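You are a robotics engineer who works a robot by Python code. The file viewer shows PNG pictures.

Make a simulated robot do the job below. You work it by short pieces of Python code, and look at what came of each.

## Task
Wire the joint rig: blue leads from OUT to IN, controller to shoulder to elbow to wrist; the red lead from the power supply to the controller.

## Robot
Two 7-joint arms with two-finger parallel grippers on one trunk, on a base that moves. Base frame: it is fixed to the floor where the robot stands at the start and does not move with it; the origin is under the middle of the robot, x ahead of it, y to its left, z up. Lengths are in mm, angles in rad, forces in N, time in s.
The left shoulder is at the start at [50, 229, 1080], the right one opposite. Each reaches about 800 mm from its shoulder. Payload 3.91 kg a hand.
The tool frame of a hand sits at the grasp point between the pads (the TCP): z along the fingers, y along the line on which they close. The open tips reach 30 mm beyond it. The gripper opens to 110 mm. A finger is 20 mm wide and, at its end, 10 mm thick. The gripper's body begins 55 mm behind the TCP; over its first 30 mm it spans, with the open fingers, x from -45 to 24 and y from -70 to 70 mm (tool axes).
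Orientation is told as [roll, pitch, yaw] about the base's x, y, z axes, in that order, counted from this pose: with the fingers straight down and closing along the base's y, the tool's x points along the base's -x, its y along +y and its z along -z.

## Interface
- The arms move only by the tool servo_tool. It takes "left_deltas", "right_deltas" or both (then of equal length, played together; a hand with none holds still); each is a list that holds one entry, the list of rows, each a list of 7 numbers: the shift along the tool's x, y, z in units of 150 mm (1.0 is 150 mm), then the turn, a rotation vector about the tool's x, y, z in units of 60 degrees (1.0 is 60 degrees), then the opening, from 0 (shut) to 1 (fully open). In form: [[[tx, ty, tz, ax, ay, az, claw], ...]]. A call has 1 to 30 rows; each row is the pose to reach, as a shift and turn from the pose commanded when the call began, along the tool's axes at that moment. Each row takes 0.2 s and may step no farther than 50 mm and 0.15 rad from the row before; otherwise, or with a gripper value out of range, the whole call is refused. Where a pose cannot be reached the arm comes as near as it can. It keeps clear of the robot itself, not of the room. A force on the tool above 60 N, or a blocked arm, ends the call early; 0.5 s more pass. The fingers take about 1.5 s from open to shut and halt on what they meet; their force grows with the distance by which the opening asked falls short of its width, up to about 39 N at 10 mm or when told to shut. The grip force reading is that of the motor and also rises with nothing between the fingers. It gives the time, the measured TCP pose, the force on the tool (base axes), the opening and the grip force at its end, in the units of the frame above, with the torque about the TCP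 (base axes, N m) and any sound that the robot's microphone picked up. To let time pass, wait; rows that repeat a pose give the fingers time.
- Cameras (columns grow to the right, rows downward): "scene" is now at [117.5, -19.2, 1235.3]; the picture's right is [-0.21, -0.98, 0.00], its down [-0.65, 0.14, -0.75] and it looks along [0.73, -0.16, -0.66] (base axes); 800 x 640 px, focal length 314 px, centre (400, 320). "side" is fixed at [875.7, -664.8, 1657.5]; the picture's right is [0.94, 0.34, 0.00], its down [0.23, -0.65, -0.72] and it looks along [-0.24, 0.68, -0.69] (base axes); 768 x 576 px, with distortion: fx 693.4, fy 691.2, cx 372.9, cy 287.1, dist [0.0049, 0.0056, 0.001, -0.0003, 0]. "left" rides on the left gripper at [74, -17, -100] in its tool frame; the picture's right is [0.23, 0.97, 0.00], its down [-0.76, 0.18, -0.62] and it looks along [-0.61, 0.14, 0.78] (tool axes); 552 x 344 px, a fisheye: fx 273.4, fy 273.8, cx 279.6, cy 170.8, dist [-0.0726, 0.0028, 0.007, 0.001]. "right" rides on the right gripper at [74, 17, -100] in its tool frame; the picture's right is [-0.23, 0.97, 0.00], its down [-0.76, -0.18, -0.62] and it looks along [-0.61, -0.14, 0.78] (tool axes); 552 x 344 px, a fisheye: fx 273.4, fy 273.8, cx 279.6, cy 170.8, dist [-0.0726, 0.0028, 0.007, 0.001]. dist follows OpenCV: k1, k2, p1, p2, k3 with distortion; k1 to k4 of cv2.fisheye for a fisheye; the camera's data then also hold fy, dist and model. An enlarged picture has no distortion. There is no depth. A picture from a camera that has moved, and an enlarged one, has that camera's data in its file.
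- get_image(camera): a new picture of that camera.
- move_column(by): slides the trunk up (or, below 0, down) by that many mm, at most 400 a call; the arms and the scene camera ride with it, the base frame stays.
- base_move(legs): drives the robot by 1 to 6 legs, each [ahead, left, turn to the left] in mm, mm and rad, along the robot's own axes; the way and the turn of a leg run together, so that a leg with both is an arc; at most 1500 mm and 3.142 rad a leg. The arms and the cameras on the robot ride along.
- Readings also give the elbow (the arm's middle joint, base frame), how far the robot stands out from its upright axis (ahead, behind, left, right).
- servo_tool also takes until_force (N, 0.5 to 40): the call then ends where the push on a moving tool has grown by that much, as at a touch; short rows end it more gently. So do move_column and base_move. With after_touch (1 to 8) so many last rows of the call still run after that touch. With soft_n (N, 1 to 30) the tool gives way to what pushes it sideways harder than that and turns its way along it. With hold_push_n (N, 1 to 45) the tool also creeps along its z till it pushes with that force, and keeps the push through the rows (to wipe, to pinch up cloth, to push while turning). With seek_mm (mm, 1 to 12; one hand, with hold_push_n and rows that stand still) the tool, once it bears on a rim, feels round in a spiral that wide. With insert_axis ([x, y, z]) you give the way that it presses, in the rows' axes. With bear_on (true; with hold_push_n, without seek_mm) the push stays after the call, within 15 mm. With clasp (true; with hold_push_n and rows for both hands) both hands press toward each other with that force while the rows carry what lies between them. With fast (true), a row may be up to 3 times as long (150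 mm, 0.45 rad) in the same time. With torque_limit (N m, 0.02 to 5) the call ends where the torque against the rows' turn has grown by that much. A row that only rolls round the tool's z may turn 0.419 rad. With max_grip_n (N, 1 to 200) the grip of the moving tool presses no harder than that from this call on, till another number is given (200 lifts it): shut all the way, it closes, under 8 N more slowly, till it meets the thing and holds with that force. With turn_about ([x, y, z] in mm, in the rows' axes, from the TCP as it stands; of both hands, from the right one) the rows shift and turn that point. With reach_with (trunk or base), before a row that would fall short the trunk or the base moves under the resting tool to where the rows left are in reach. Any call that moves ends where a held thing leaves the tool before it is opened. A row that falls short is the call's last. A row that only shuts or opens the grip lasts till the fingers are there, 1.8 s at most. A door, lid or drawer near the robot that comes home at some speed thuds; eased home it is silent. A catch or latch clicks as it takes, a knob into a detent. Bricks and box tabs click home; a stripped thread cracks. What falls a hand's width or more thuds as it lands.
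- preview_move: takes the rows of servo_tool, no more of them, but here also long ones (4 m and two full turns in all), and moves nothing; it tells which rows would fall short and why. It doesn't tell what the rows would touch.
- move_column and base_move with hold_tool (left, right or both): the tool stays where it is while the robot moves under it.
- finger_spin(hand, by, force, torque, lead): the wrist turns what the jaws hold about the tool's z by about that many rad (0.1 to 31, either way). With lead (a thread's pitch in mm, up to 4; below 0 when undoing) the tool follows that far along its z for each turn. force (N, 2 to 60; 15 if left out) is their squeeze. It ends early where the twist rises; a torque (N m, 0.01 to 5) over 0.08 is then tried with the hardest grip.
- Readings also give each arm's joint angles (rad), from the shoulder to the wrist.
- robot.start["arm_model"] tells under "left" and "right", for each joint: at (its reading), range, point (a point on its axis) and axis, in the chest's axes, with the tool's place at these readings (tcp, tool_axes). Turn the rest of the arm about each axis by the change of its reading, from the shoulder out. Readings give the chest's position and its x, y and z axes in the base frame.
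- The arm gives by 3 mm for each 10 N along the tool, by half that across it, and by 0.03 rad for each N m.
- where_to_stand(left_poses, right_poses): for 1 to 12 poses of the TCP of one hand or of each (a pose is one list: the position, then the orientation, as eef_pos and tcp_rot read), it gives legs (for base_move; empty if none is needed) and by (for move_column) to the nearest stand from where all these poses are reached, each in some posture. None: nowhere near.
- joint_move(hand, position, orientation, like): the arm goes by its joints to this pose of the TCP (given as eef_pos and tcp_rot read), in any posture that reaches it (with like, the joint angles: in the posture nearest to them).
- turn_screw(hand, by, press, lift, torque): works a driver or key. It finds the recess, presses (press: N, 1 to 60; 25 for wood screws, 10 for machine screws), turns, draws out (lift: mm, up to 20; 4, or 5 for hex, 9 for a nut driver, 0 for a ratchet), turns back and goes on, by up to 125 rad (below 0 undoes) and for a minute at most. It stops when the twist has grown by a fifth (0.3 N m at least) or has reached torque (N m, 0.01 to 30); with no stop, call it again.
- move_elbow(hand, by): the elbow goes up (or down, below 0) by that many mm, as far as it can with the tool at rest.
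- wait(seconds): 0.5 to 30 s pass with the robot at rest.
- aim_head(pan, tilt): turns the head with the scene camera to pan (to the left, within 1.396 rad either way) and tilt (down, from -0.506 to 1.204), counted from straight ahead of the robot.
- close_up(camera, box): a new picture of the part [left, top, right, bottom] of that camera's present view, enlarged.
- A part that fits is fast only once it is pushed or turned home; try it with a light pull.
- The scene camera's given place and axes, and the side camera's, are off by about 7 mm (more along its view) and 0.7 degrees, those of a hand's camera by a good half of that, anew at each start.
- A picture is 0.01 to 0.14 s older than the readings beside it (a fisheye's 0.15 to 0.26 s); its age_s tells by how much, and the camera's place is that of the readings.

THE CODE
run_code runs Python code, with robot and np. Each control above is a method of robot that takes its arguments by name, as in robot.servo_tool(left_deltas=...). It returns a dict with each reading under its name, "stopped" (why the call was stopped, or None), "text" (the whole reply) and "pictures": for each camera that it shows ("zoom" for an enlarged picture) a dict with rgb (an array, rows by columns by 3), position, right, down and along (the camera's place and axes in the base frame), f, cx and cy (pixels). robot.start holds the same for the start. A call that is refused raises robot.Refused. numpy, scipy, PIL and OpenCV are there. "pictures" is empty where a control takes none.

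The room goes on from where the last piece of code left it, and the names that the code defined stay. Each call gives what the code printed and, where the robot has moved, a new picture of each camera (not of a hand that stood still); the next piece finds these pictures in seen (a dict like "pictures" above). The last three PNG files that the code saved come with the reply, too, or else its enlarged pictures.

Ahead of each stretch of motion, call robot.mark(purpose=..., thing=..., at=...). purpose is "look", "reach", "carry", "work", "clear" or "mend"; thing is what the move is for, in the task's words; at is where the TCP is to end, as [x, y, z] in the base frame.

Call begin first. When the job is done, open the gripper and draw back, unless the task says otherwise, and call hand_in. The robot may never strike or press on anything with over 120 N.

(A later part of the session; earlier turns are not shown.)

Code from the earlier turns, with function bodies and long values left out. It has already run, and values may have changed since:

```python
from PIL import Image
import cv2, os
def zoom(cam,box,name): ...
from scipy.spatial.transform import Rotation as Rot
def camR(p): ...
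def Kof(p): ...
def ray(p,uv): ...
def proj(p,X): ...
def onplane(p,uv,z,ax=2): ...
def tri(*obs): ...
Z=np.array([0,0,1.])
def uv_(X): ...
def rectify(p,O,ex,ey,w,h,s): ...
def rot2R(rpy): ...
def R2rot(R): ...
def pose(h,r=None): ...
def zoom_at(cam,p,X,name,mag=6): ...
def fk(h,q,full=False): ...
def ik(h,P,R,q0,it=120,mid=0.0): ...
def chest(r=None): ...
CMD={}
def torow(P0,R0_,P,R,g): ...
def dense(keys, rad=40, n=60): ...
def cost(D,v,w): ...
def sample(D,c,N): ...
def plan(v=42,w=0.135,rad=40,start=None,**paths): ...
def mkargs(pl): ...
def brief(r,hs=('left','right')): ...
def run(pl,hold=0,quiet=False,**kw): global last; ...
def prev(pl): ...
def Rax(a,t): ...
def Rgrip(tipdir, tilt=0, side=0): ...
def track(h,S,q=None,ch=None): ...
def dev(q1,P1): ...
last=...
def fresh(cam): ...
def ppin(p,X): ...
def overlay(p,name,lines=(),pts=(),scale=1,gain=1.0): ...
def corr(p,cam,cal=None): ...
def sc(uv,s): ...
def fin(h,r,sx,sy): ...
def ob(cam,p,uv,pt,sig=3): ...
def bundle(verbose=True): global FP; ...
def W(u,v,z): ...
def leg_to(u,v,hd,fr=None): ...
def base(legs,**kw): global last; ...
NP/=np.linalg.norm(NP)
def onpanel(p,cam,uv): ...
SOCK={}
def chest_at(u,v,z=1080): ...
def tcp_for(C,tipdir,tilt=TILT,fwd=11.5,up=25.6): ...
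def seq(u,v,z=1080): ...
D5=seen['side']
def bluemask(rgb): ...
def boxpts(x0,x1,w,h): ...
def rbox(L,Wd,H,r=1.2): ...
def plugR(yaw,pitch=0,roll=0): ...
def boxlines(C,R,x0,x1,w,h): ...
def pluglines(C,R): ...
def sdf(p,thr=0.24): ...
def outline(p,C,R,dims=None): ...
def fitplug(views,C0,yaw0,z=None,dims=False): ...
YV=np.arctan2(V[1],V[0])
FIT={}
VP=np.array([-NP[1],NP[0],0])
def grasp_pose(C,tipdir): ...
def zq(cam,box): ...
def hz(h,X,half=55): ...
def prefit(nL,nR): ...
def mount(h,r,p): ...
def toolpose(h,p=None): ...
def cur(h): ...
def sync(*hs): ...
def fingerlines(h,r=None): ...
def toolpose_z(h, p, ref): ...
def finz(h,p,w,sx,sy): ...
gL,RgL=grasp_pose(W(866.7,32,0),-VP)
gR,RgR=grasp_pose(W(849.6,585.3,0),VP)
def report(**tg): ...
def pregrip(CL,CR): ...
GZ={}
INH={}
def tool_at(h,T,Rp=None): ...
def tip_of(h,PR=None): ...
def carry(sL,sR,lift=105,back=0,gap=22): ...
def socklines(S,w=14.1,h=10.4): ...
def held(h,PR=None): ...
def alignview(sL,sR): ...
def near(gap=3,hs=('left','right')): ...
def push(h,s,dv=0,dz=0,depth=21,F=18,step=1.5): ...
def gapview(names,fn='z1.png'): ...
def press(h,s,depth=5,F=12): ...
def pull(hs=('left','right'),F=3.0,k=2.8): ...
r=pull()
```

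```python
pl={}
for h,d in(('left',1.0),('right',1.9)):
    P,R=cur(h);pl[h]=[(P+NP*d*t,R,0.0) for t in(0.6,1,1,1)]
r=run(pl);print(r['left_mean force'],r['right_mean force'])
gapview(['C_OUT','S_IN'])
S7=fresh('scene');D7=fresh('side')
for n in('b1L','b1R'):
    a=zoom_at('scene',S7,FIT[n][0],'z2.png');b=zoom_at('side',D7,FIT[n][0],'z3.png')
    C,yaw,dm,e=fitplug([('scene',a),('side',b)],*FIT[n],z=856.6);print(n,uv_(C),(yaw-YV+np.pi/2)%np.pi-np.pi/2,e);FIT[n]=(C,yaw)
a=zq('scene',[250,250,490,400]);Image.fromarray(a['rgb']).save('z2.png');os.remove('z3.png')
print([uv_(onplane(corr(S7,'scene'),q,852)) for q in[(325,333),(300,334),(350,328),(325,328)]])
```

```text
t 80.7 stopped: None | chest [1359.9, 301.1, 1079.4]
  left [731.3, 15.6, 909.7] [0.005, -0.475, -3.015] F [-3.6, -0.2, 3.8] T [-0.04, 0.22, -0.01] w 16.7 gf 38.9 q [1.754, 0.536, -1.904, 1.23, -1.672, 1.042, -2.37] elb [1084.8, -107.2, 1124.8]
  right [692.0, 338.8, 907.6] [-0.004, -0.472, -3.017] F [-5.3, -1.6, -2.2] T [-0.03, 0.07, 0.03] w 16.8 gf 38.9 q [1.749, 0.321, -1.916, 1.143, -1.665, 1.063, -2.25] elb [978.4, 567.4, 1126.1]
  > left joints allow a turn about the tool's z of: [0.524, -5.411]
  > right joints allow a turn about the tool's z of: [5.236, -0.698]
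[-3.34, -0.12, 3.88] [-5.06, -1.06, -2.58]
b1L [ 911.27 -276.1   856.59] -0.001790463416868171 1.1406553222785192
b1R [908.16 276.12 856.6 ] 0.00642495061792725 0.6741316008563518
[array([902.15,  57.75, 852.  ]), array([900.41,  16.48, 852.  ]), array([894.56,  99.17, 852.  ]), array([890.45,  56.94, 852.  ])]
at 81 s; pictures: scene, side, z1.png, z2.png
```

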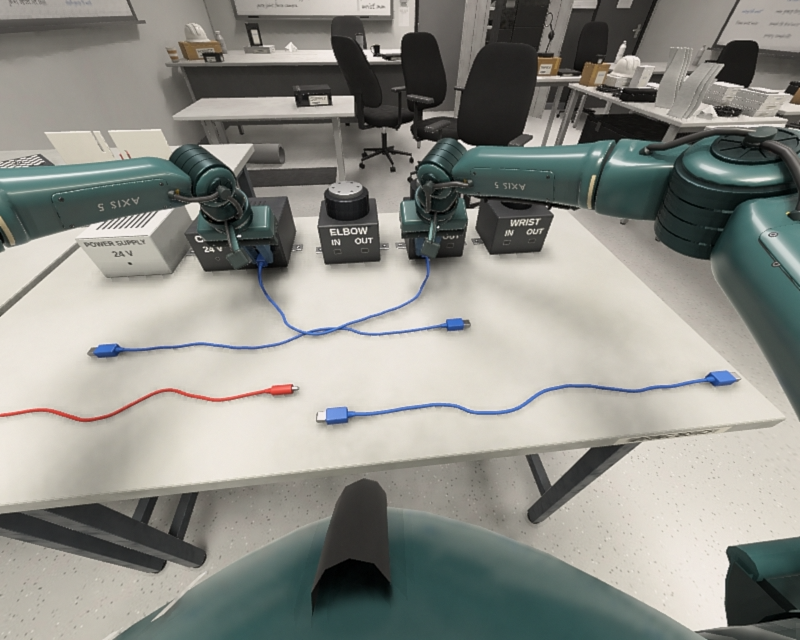

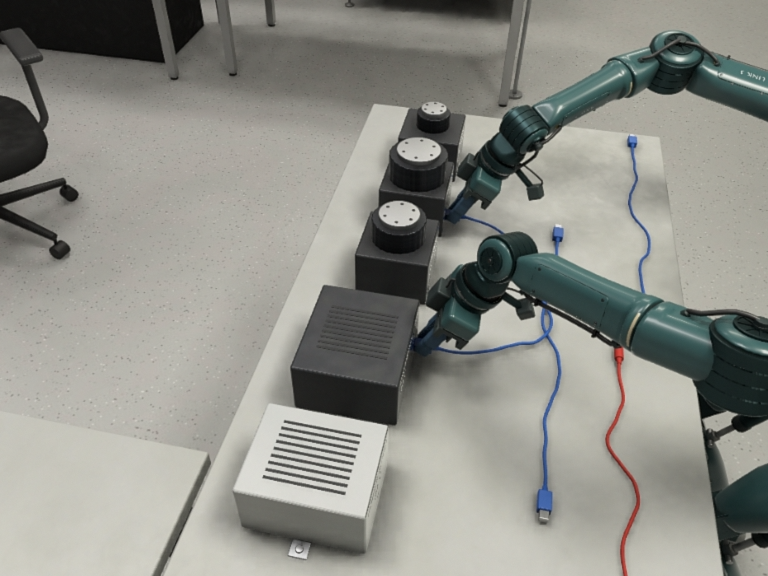

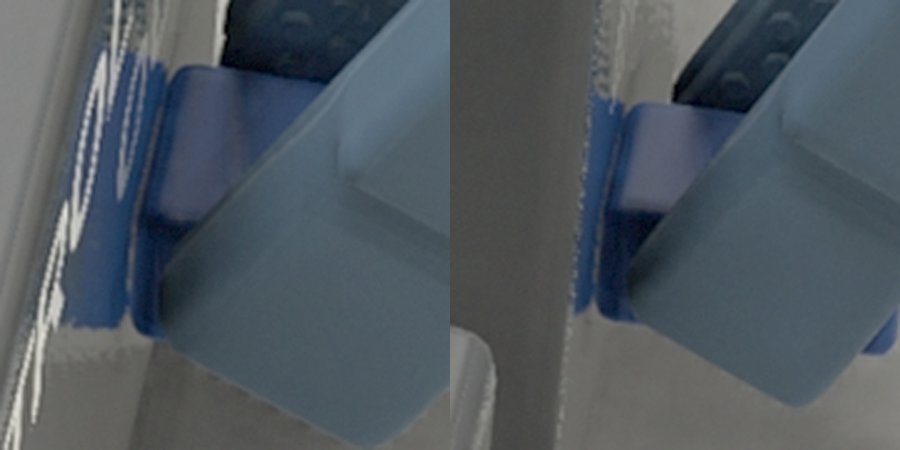

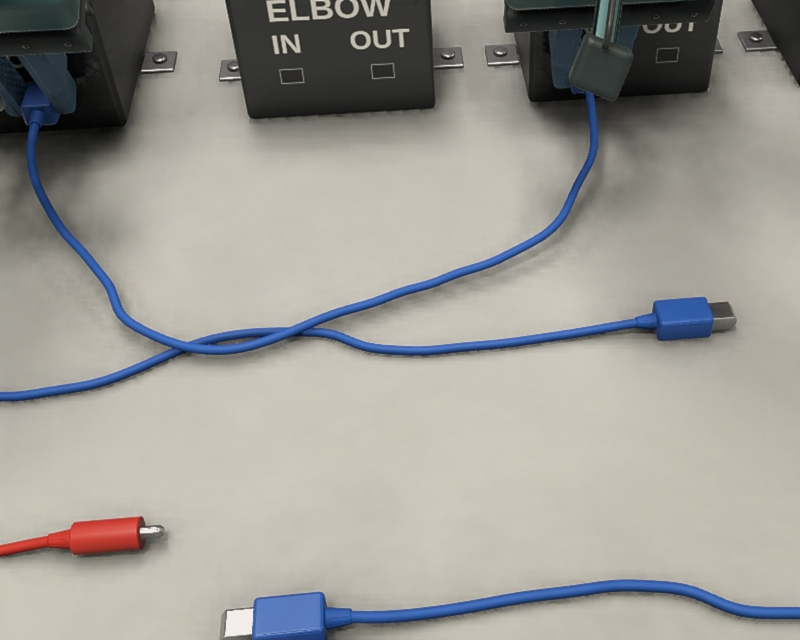

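```python
def release_and_reach(CL,CR,dL,dR,thing,next_thing,gp=None,up=60):
    global gL,RgL,gR,RgR
    gp=gp or grasp_pose
    PL,RL=cur('left');PR,RR=cur('right')
    gL,RgL=gp(CL,dL);gR,RgR=gp(CR,dR)
    robot.mark(purpose='clear',thing=thing,at=list(map(float,PL-RL[:,2]*up)))
    r=run({'left':[(PL,RL,0.26)],'right':[(PR,RR,0.26)]},quiet=True)
    robot.mark(purpose='reach',thing=next_thing,at=list(map(float,gL)))
    pl=plan(v=38,w=0.13,rad=40,left=[(PL-RL[:,2]*up+NP*12,RL,0.26),(gL+Z*70,RgL,0.26),(gL+Z*22,RgL,0.26)],right=[(PR-RR[:,2]*up+NP*12,RR,0.26),(gR+Z*70,RgR,0.26),(gR+Z*22,RgR,0.26)])
    print([round(np.linalg.norm(a[0]-b[0])) for a,b in zip(pl['left'],pl['right'])]);p_=prev(pl)
    if 'every row' in p_['text']: return run(pl)
r=release_and_reach(FIT['b1L'][0],FIT['b1R'][0],-VP,VP,'blue lead, controller to shoulder','blue lead, shoulder to elbow')
```

```text
[328, 332, 348, 364, 380, 397, 413, 429, 445, 461, 477, 493, 509, 525, 528, 528]
every row is in reach
t 85.4 stopped: None | chest [1360.4, 300.1, 1081.1]
  left [939.0, -151.9, 903.3] [0.009, -0.478, -1.45] F [0.6, -0.7, -0.5] T [0.0, -0.03, 0.02] w 28.9 gf 0.0 q [1.934, 0.969, -2.091, 1.7, -1.761, 1.641, -0.881] elb [1187.2, -196.7, 1140.8]
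  right [869.0, 370.6, 904.0] [0.012, -0.469, 1.693] F [-0.4, 0.8, -0.1] T [0.01, 0.0, -0.02] w 28.6 gf 0.0 q [1.871, 0.272, -2.011, 1.538, -1.452, 1.667, -0.405] elb [984.2, 555.6, 1161.5]
  > left joints allow a turn about the tool's z of: [2.094, -3.84]
  > right joints allow a turn about the tool's z of: [3.491, -2.443]
at 85 s; pictures: scene, right, left, side
```

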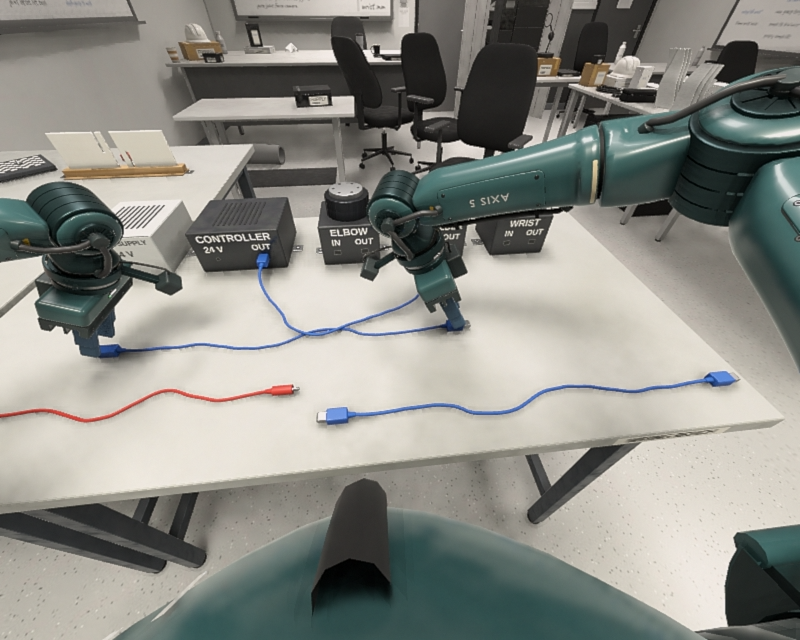

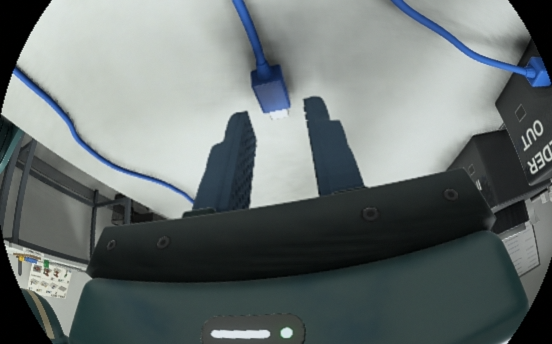

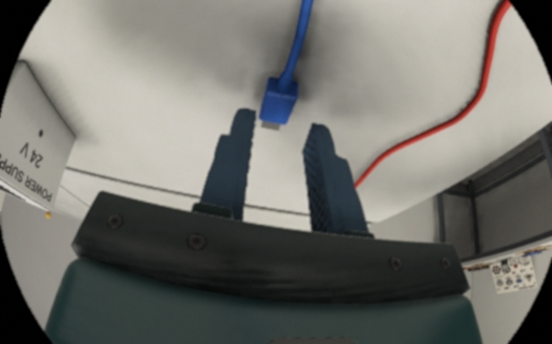

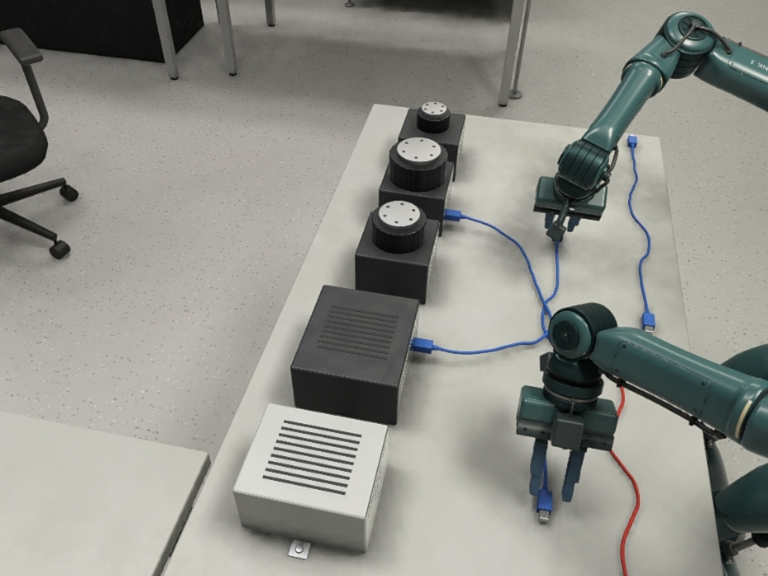

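```python
def descend(nL,nR,thing):
    global gL,RgL,gR,RgR
    pf=prefit(nL,nR);sync();tg={}
    for h,n,d in(('left',nL,-VP),('right',nR,VP)):
        P,R=CMD[h];Pr=pose(h)[0];print(h,'cam-reading',uv_(P-Pr))
        C=FIT[n][0];Ch=pf[h][0];C=C+NP*((Ch-C)@NP)+VP*((Ch-C)@VP)*0.3
        CMD[h]=(P-Z*(P[2]-Pr[2])*0.35,R);tg[h]=grasp_pose(C,d)
    (gL,RgL),(gR,RgR)=tg['left'],tg['right']
    robot.mark(purpose='reach',thing=thing,at=list(map(float,gL)))
    r=run(plan(v=6,left=[(gL,RgL)],right=[(gR,RgR)]),until_force=5);report(**tg);return r
r=descend('b1L','b1R','blue lead, shoulder to elbow')
```

```text
b1L prior [ 911.27 -276.1   856.59] hand [ 910.86 -277.92  856.6 ] 0.015 1.59 free [ 911.19 -280.23  854.56] 1.01
b1R prior [908.16 276.12 856.6 ] hand [907.78 273.47 856.6 ] 0.004 1.21 free [908.34 276.79 853.05] 0.61
left cam-reading [-0.26 -1.46 -0.04]
right cam-reading [-0.38 -0.55 -1.65]
t 87.0 stopped: None | chest [1360.4, 300.0, 1081.1]
  left [936.4, -153.8, 883.9] [0.0, -0.464, -1.447] F [0.0, -1.0, -0.1] T [0.04, 0.01, -0.01] w 28.9 gf 0.0 q [1.89, 0.965, -2.096, 1.684, -1.782, 1.59, -0.871] elb [1182.6, -200.8, 1133.6]
  right [870.6, 370.0, 882.1] [0.0, -0.477, 1.701] F [-0.4, -0.2, 0.3] T [0.02, -0.03, -0.06] w 28.6 gf 0.0 q [1.834, 0.26, -2.028, 1.525, -1.473, 1.646, -0.398] elb [984.6, 545.0, 1151.2]
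  > left joints allow a turn about the tool's z of: [2.094, -3.84]
  > right joints allow a turn about the tool's z of: [3.491, -2.618]
left at [ 909.34 -263.52  883.34] err [-1.43  1.13  1.14] rot err [ 4.6   0.49 -0.85]
right at [906.97 262.11 882.4 ] err [-0.88 -1.21  0.2 ] rot err [3.2  1.12 3.72]
at 87 s; pictures: scene, right, left, side, z1.png
```

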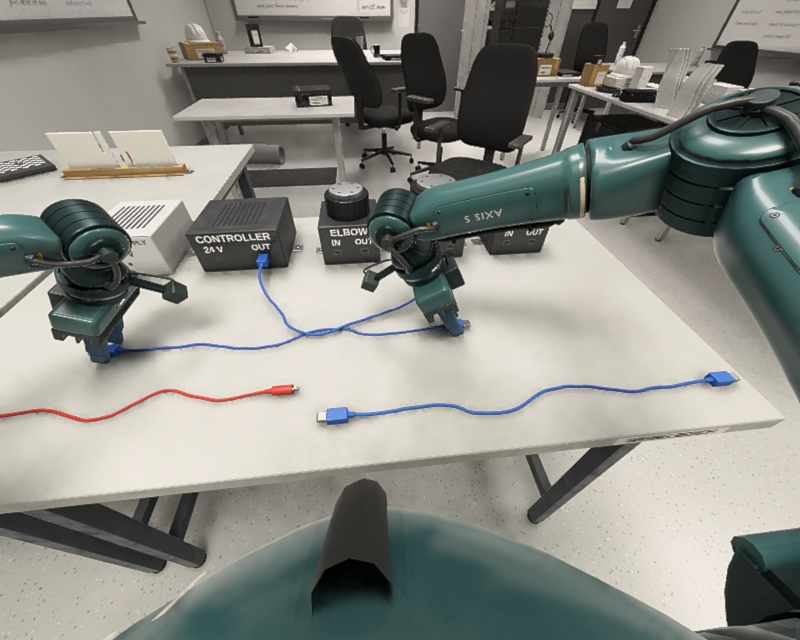

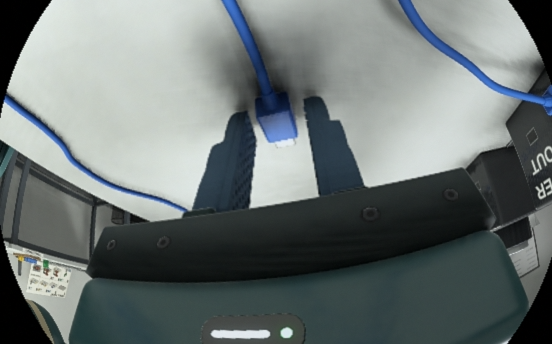

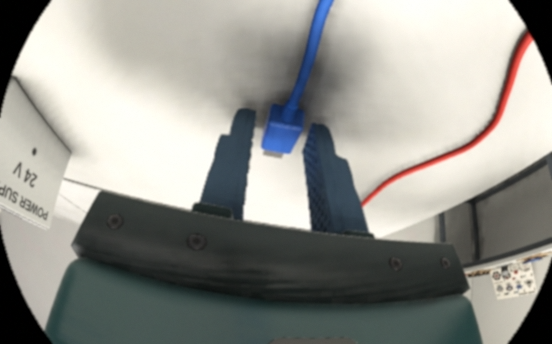

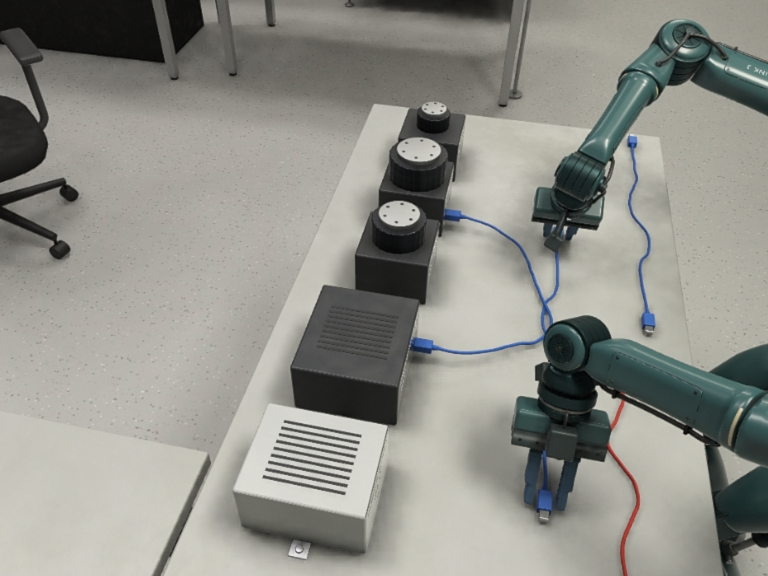

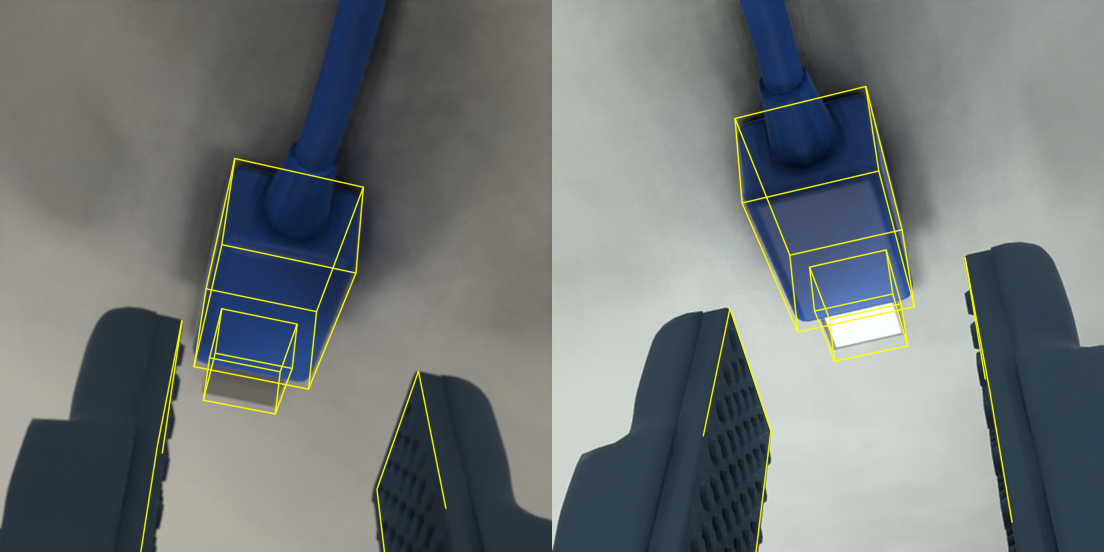

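```python
INH0=dict(INH)
def grip(nL,nR):
    r=run({'left':[(*cur('left'),0.0)],'right':[(*cur('right'),0.0)]},max_grip_n=200,hold=1)
    ims=[]
    for h,n in(('left',nL),('right',nR)):
        p=zq(h,[226,75,336,185]);P,R=toolpose(h,p);P=(P+pose(h)[0])/2
        t=R.T@(np.r_[FIT[n][0][:2],856.6]-P);t[1]=0
        a=bluemask(GZ[h]['rgb']).astype(np.float32);b=bluemask(p['rgb']).astype(np.float32)
        tpl=a[230:430,170:380];m=cv2.matchTemplate(b[180:480,130:420],tpl,cv2.TM_CCOEFF_NORMED);j,i=np.unravel_index(m.argmax(),m.shape)
        print(h,'t by poses',t,'first grip',INH0[h][0],'pixel shift',i-40,j-50,round(float(m.max()),2))
        INH[h]=(t,INH0[h][1]);ims.append(overlay(corr(p,h),None,pluglines(*held(h)),gain=1.4))
    Image.fromarray(np.hstack(ims)).save('z1.png')
grip('b1L','b1R')
```

```text
t 87.9 stopped: None | chest [1360.4, 300.0, 1081.1]
  left [936.4, -153.8, 883.9] [0.0, -0.464, -1.447] F [0.4, -0.1, -0.1] T [0.01, -0.02, -0.01] w 16.7 gf 39.3 q [1.89, 0.965, -2.096, 1.684, -1.782, 1.59, -0.871] elb [1182.6, -200.8, 1133.6]
  right [870.6, 370.1, 882.0] [0.002, -0.477, 1.701] F [-1.1, -0.2, 0.4] T [0.0, 0.01, 0.01] w 16.7 gf 38.8 q [1.834, 0.26, -2.028, 1.525, -1.473, 1.646, -0.398] elb [981.7, 549.2, 1154.3]
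  > left joints allow a turn about the tool's z of: [2.094, -3.84]
  > right joints allow a turn about the tool's z of: [3.491, -2.618]
left t by poses [ 1.2   0.   29.66] first grip [ 1.88  0.   29.46] pixel shift 0 6 0.98
right t by poses [ 0.    0.   28.72] first grip [ 0.9  0.  27.8] pixel shift -1 -8 0.92
at 88 s; pictures: scene, right, left, side, z1.png
```

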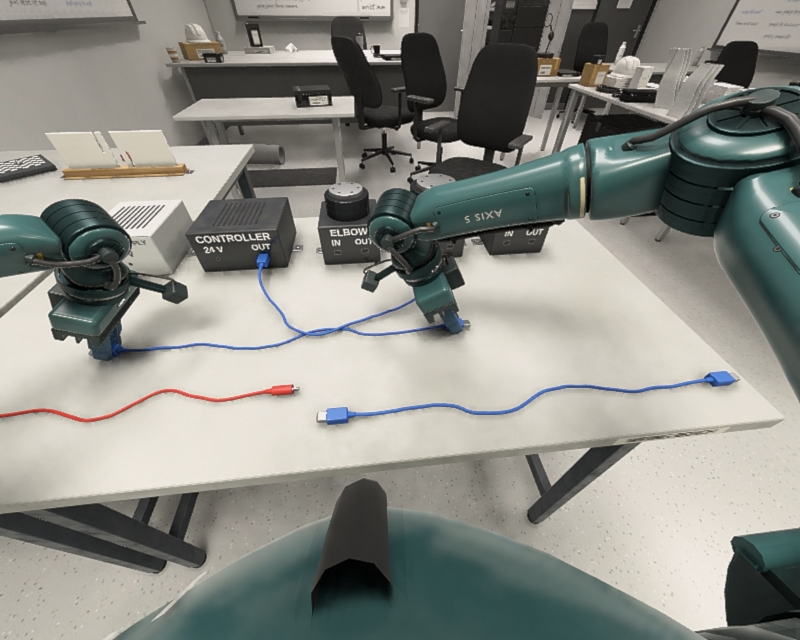

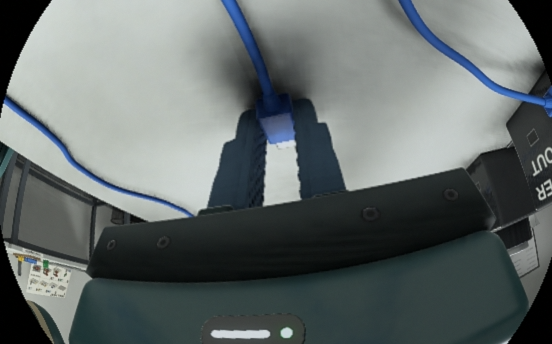

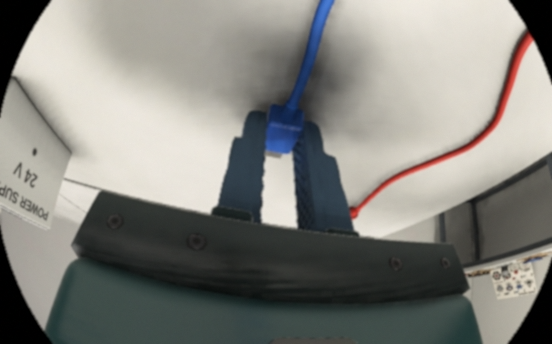

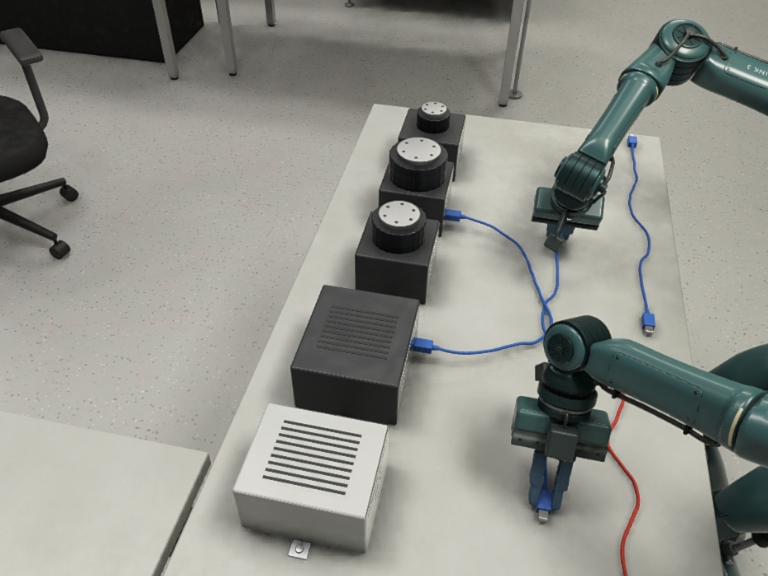

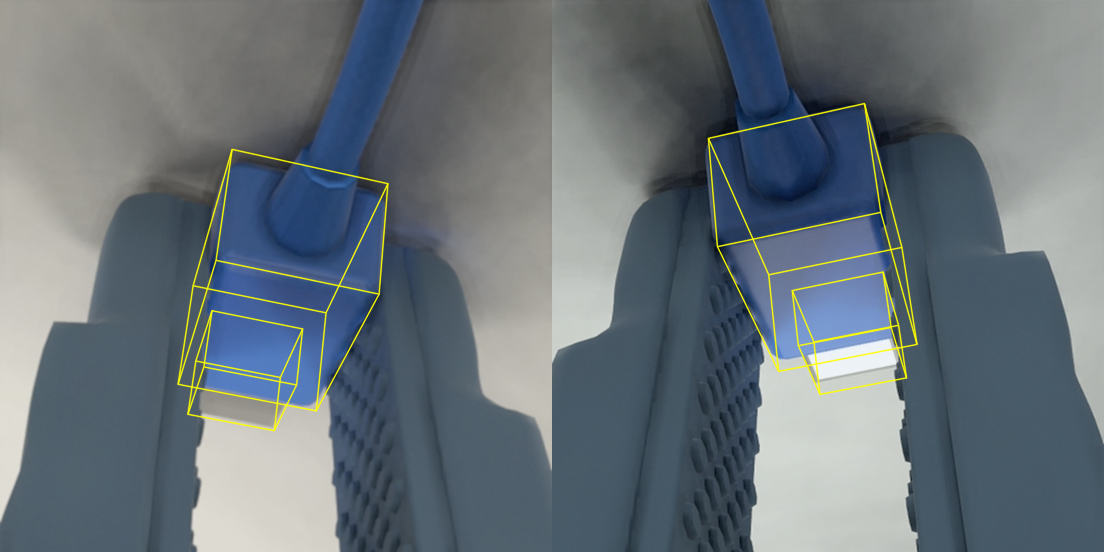

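```python
INH['right']=(np.array([1.2,0,28.7]),INH['right'][1])
def carry(sL,sR,lift=105,back=0,gap=18):
    keys={}
    for h,s,sh in(('left',sL,1.5),('right',sR,-1.5)):
        P0,R0_=cur(h);P1,R1=tool_at(h,SOCK[s]+NP*gap+VP*sh)
        Rm_=R0_@Rot.from_rotvec(Rot.from_matrix(R0_.T@R1).as_rotvec()*0.08).as_matrix()
        d=(P1-P0)@VP;sg=1 if h=='left' else -1
        keys[h]=([(P0+Z*9+NP*back+VP*sg*2,R0_)] if back else [])+[(P0+Z*lift*0.8+NP*back+VP*d*0.08+VP*5*sg,Rm_),(P1+NP*35+Z*(lift-35),R1),(P1+NP*10+Z*3,R1),(P1,R1)]
    pl=plan(v=28,w=0.12,rad=30,**keys)
    print([round(np.linalg.norm(a[0]-b[0])) for a,b in zip(pl['left'],pl['right'])]);return pl,prev(pl)
pl,p_=carry('E_IN','S_OUT',lift=110,back=48)
robot.mark(purpose='carry',thing='blue lead, shoulder OUT to elbow IN',at=list(map(float,pl['right'][-1][0])))
if 'every row' in p_['text']: r=run(pl)
```

```text
[527, 523, 514, 504, 490, 469, 448, 427, 406, 385, 364, 344, 323, 302, 281, 260, 240, 233, 233, 233, 233]
every row is in reach
t 92.5 stopped: None | chest [1360.4, 300.0, 1081.1]
  left [743.3, 165.3, 908.8] [-0.007, -0.467, -3.01] F [0.3, -0.1, -0.2] T [-0.03, 0.02, 0.03] w 16.7 gf 38.9 q [1.733, 0.253, -1.854, 1.234, -1.751, 1.14, -2.07] elb [1042.6, -27.6, 1124.2]
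  right [716.0, 396.8, 906.4] [-0.003, -0.469, -3.016] F [0.4, -0.8, 0.3] T [-0.02, -0.02, 0.02] w 16.7 gf 39.0 q [1.772, 0.531, -1.911, 1.375, -1.731, 1.065, -2.218] elb [997.0, 629.7, 1130.0]
  > left joints allow a turn about the tool's z of: [0.873, -5.585]
  > right joints allow a turn about the tool's z of: [5.236, -0.698]
at 93 s; pictures: scene, right, left, side
```

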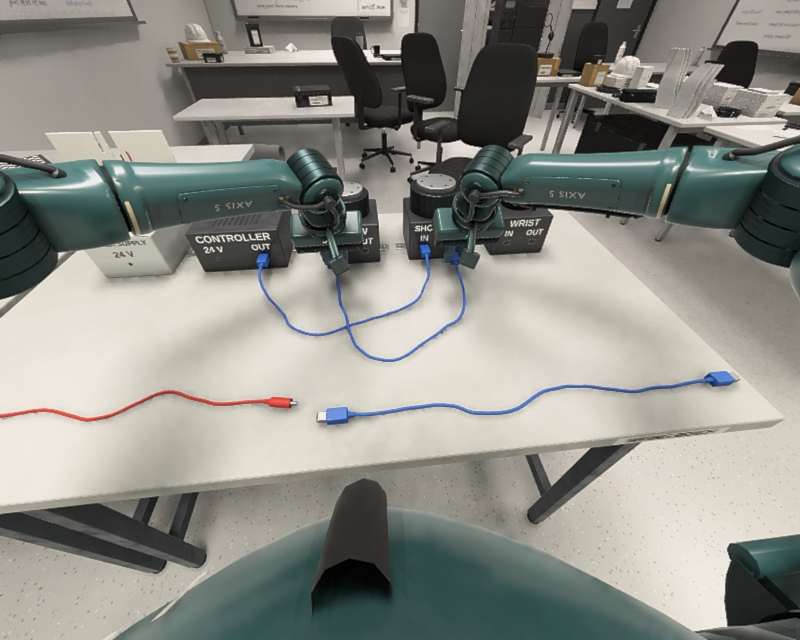

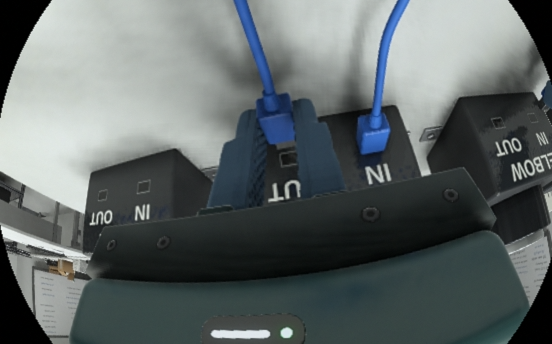

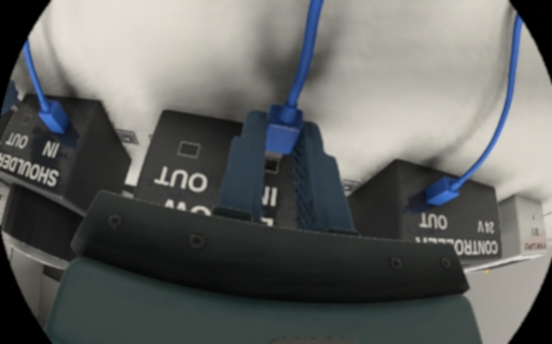

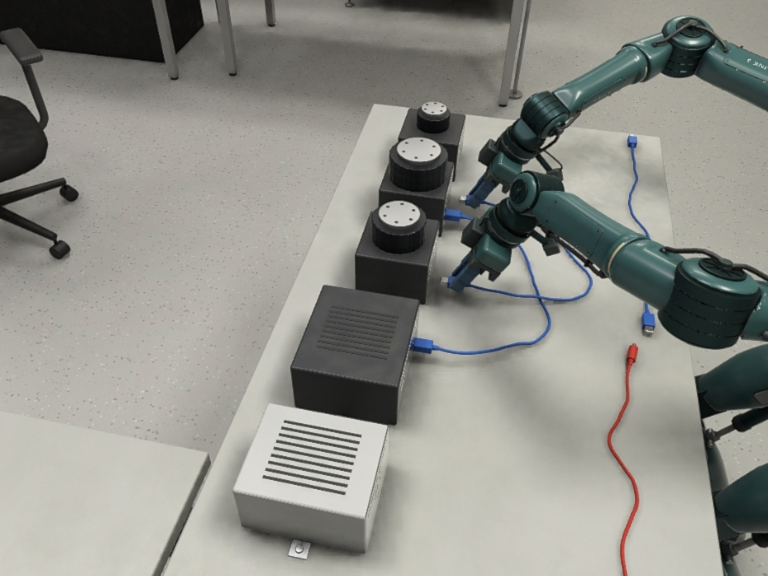

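```python
av=alignview('E_IN','S_OUT')
```

```text
left tip-socket (n,v,z) [17.76  2.17  1.42] rot [ 5.91 -4.98  2.99] pred socket px [209.72 332.19]
right tip-socket (n,v,z) [17.44 -1.1  -0.02] rot [ 3.09 -0.83 -0.42] pred socket px [323.13 291.46]
at 93 s; pictures: z1.png, z2.png, z3.png
```

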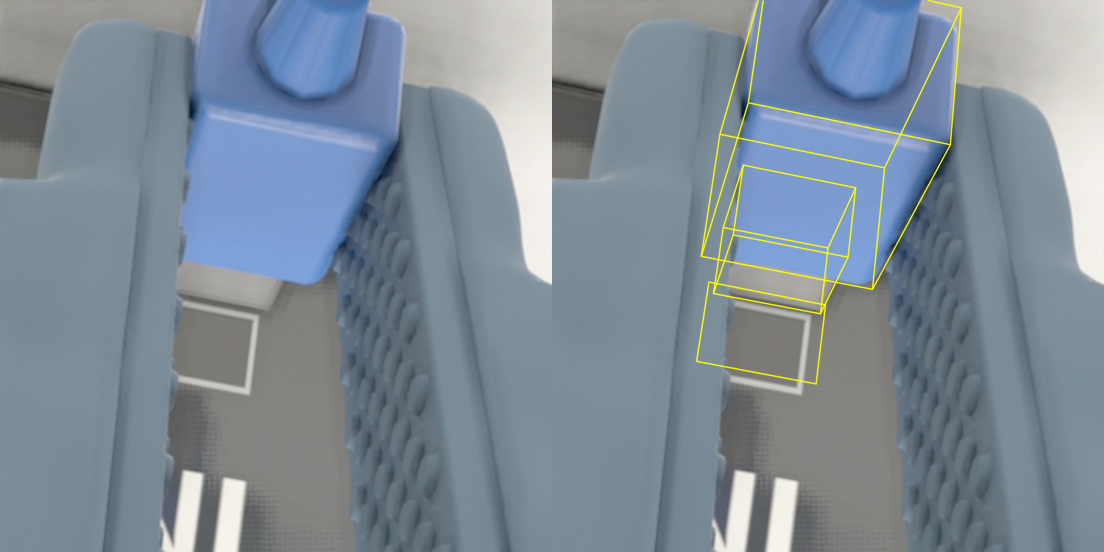

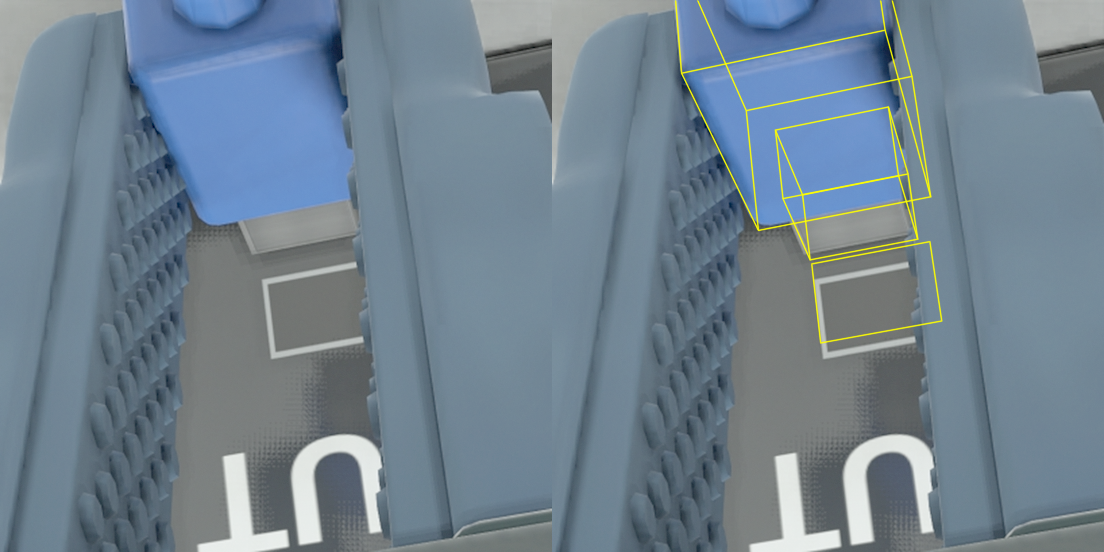

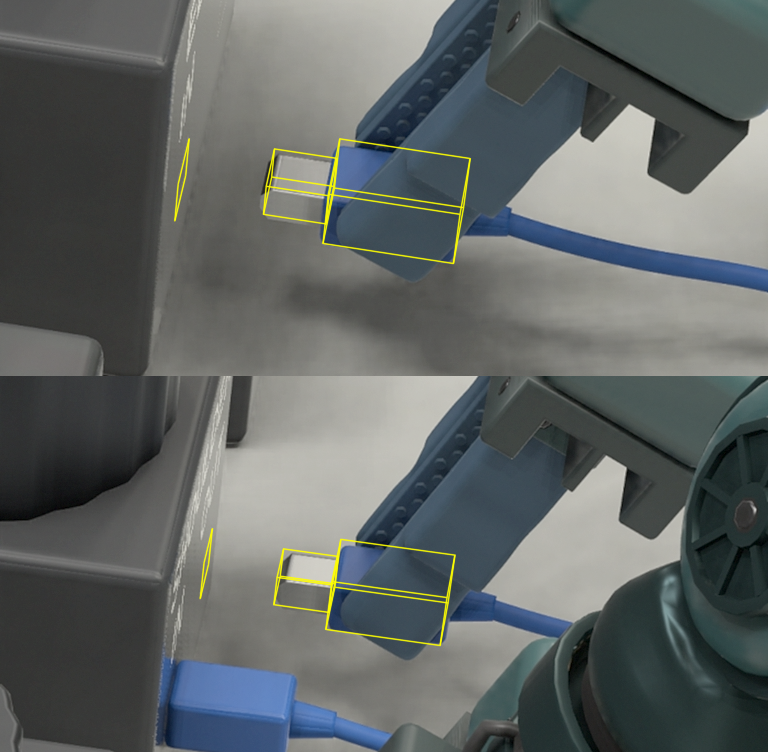

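```python
def aim_from(h,p,corners,s):
    # corners: list of (pixel, side along V, side along Z)
    X=np.mean([onpanel(p,h,q)-VP*a*14.0/2-Z*b*10.3/2 for q,a,b in corners],0);print(h,'seen-model',uv_(X-SOCK[s]),'tip-seen',uv_(tip_of(h,toolpose(h,p))-X));return X
AIM={'left':aim_from('left',av['left'],[((257,316),-1,-1),((248,392),-1,1)],'E_IN')-Z*0.1,'right':aim_from('right',av['right'],[((264,282),1,-1),((272,357),1,1)],'S_OUT')-VP*0.35}
robot.mark(purpose='carry',thing='blue lead, shoulder OUT to elbow IN',at=list(map(float,tool_at('right',AIM['right']-NP*13)[0])))
near()
av=alignview('E_IN','S_OUT')
```

```text
left seen-model [-0.01  1.67  1.68] tip-seen [17.77  0.5  -0.26]
right seen-model [ 0.   -0.23  2.23] tip-seen [17.44 -0.88 -2.25]
t 93.7 stopped: None | chest [1360.5, 300.0, 1081.1]
  left [729.8, 163.9, 907.6] [0.004, -0.477, -3.017] F [-0.7, 0.9, 0.1] T [0.0, 0.01, -0.02] w 16.7 gf 39.0 q [1.719, 0.22, -1.852, 1.154, -1.744, 1.131, -2.119] elb [1040.7, -17.8, 1121.8]
  right [702.0, 394.9, 909.2] [-0.003, -0.469, -3.016] F [0.7, 0.0, -1.3] T [-0.01, -0.01, 0.03] w 16.7 gf 38.8 q [1.759, 0.497, -1.899, 1.295, -1.707, 1.065, -2.272] elb [995.9, 621.5, 1127.9]
  > left joints allow a turn about the tool's z of: [0.873, -5.236]
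  > right joints allow a turn about the tool's z of: [5.236, -0.698]
left tip-aim [ 3.1   1.4  -0.98] by reading [ 2.75  0.54 -1.04] rot [-2.49  3.9  -0.62]
right tip-aim [3.47 0.35 1.3 ] by reading [ 4.82 -0.65  0.28] rot [ 3.25 -2.55 -4.31]
left tip-socket (n,v,z) [3.09 3.07 0.6 ] rot [-2.49  3.9  -0.62] pred socket px [242.16 283.19]
right tip-socket (n,v,z) [ 3.48 -0.22  3.53] rot [ 3.25 -2.55 -4.31] pred socket px [306.78 204.23]
at 94 s; pictures: scene, right, left, side, z1.png, z2.png, z3.png
```

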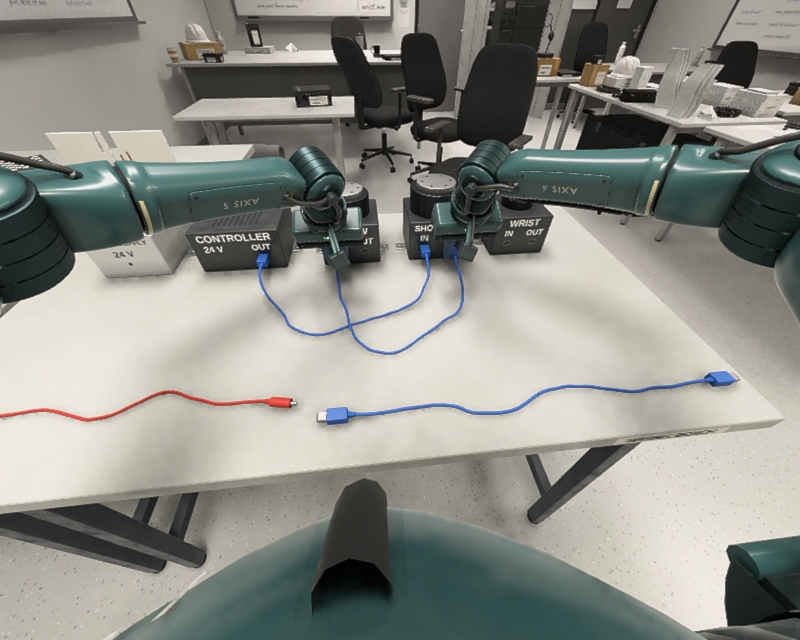

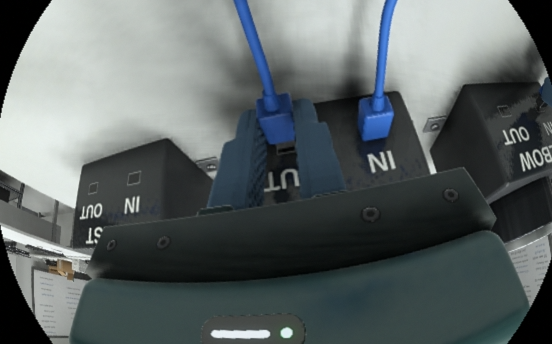

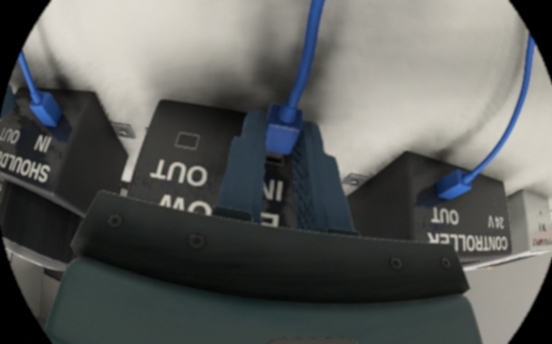

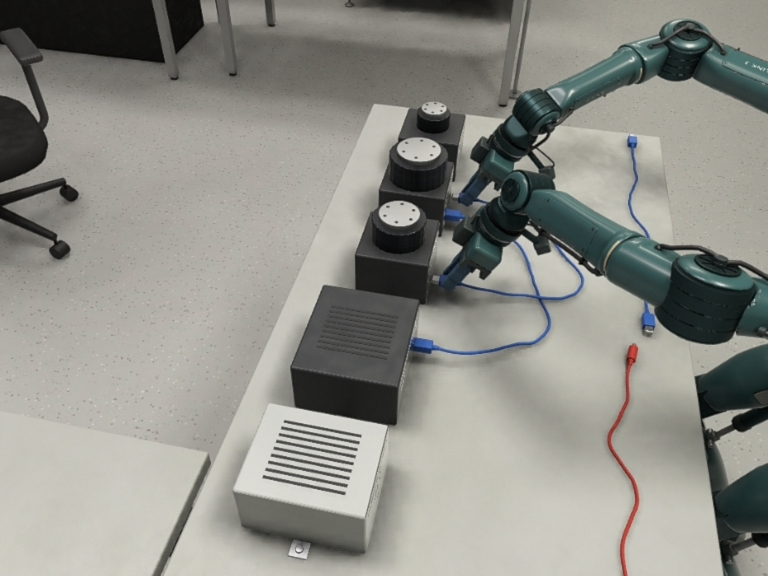

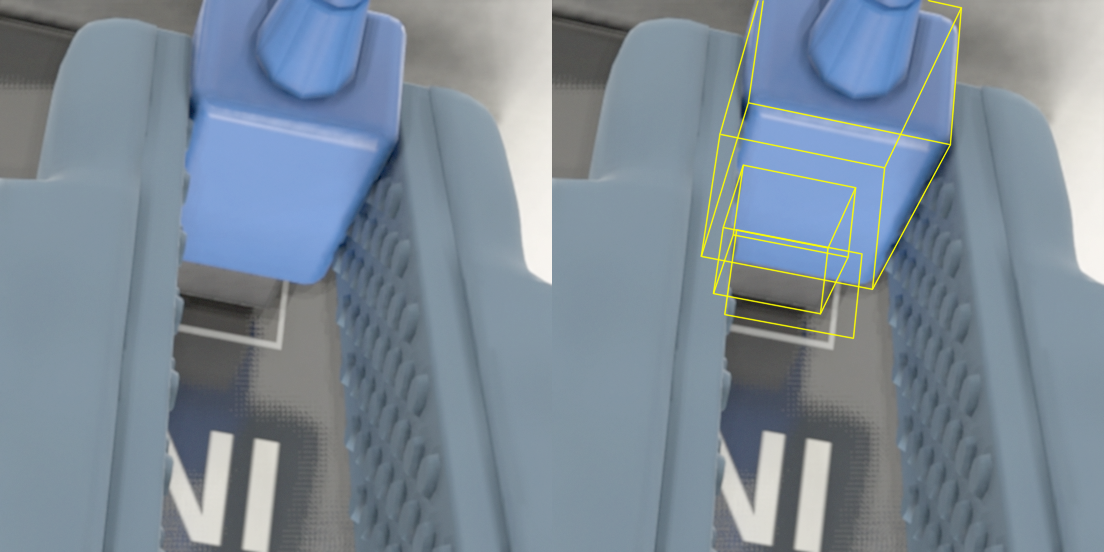

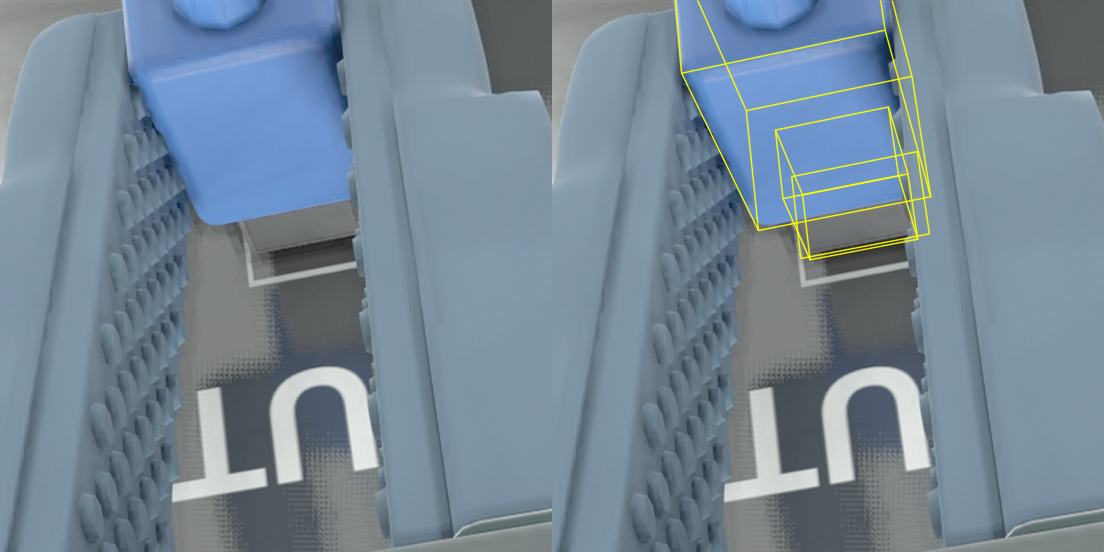

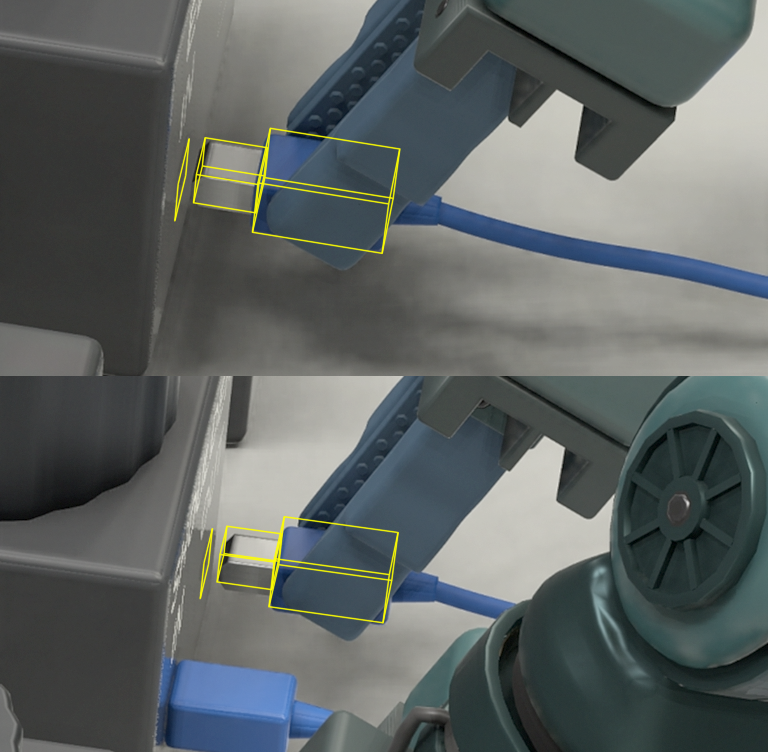

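```python
def err_from(h,p,corners,s):
    X=aim_from(h,p,corners,s);return tip_of(h,toolpose(h,p))-X
eL=err_from('left',av['left'],[((279,347),-1,1)],'E_IN');eR=err_from('right',av['right'],[((251,286),1,1)],'S_OUT')
robot.mark(purpose='work',thing='blue plug into shoulder OUT',at=list(map(float,tool_at('right',AIM['right']-NP*13)[0])))
r=push('right','S_OUT',dv=-(eR@VP)-0.3,dz=-eR[2],depth=24,F=19)
if 'snap' in r['text']:
    robot.mark(purpose='work',thing='blue plug into elbow IN',at=list(map(float,tool_at('left',AIM['left']-NP*13)[0])))
    r=push('left','E_IN',dv=-(eL@VP),dz=-eL[2]+0.2,depth=24,F=19)
gapview(['E_IN','S_OUT'])
```

```text
left seen-model [-0.01  2.22  1.61] tip-seen [ 3.11  0.85 -1.01]
right seen-model [-0.    0.08  3.48] tip-seen [ 3.48 -0.3   0.05]
t 97.1 stopped: None | chest [1361.2, 301.4, 1080.8]
  right [683.2, 394.5, 908.2] [-0.001, -0.457, -3.018] F [14.7, 3.1, -1.0] T [0.09, -0.35, 0.03] w 16.7 gf 39.2 q [1.73, 0.447, -1.878, 1.168, -1.662, 1.068, -2.36] elb [987.3, 604.9, 1123.1]
  > right joints allow a turn about the tool's z of: [5.411, -0.524]
  > heard: snap
moved [-17.35   0.95  -2.03] tip-socket [-13.32   0.02   1.23] F(n,v,z) [14.96  1.33 -1.  ]
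t 100.6 stopped: None | chest [1363.1, 301.0, 1081.3]
  left [713.6, 161.0, 908.7] [0.01, -0.456, -3.017] F [14.6, -0.9, -1.6] T [-0.04, -0.41, 0.07] w 16.8 gf 38.9 q [1.695, 0.166, -1.834, 1.007, -1.703, 1.143, -2.222] elb [1036.6, -0.9, 1113.8]
  > left joints allow a turn about the tool's z of: [0.698, -5.236]
  > heard: snap
moved [-17.8    0.16  -1.11] tip-socket [-13.1   -0.05   1.99] F(n,v,z) [14.39 -2.63 -1.6 ]
at 101 s; pictures: scene, right, left, side, z1.png
```

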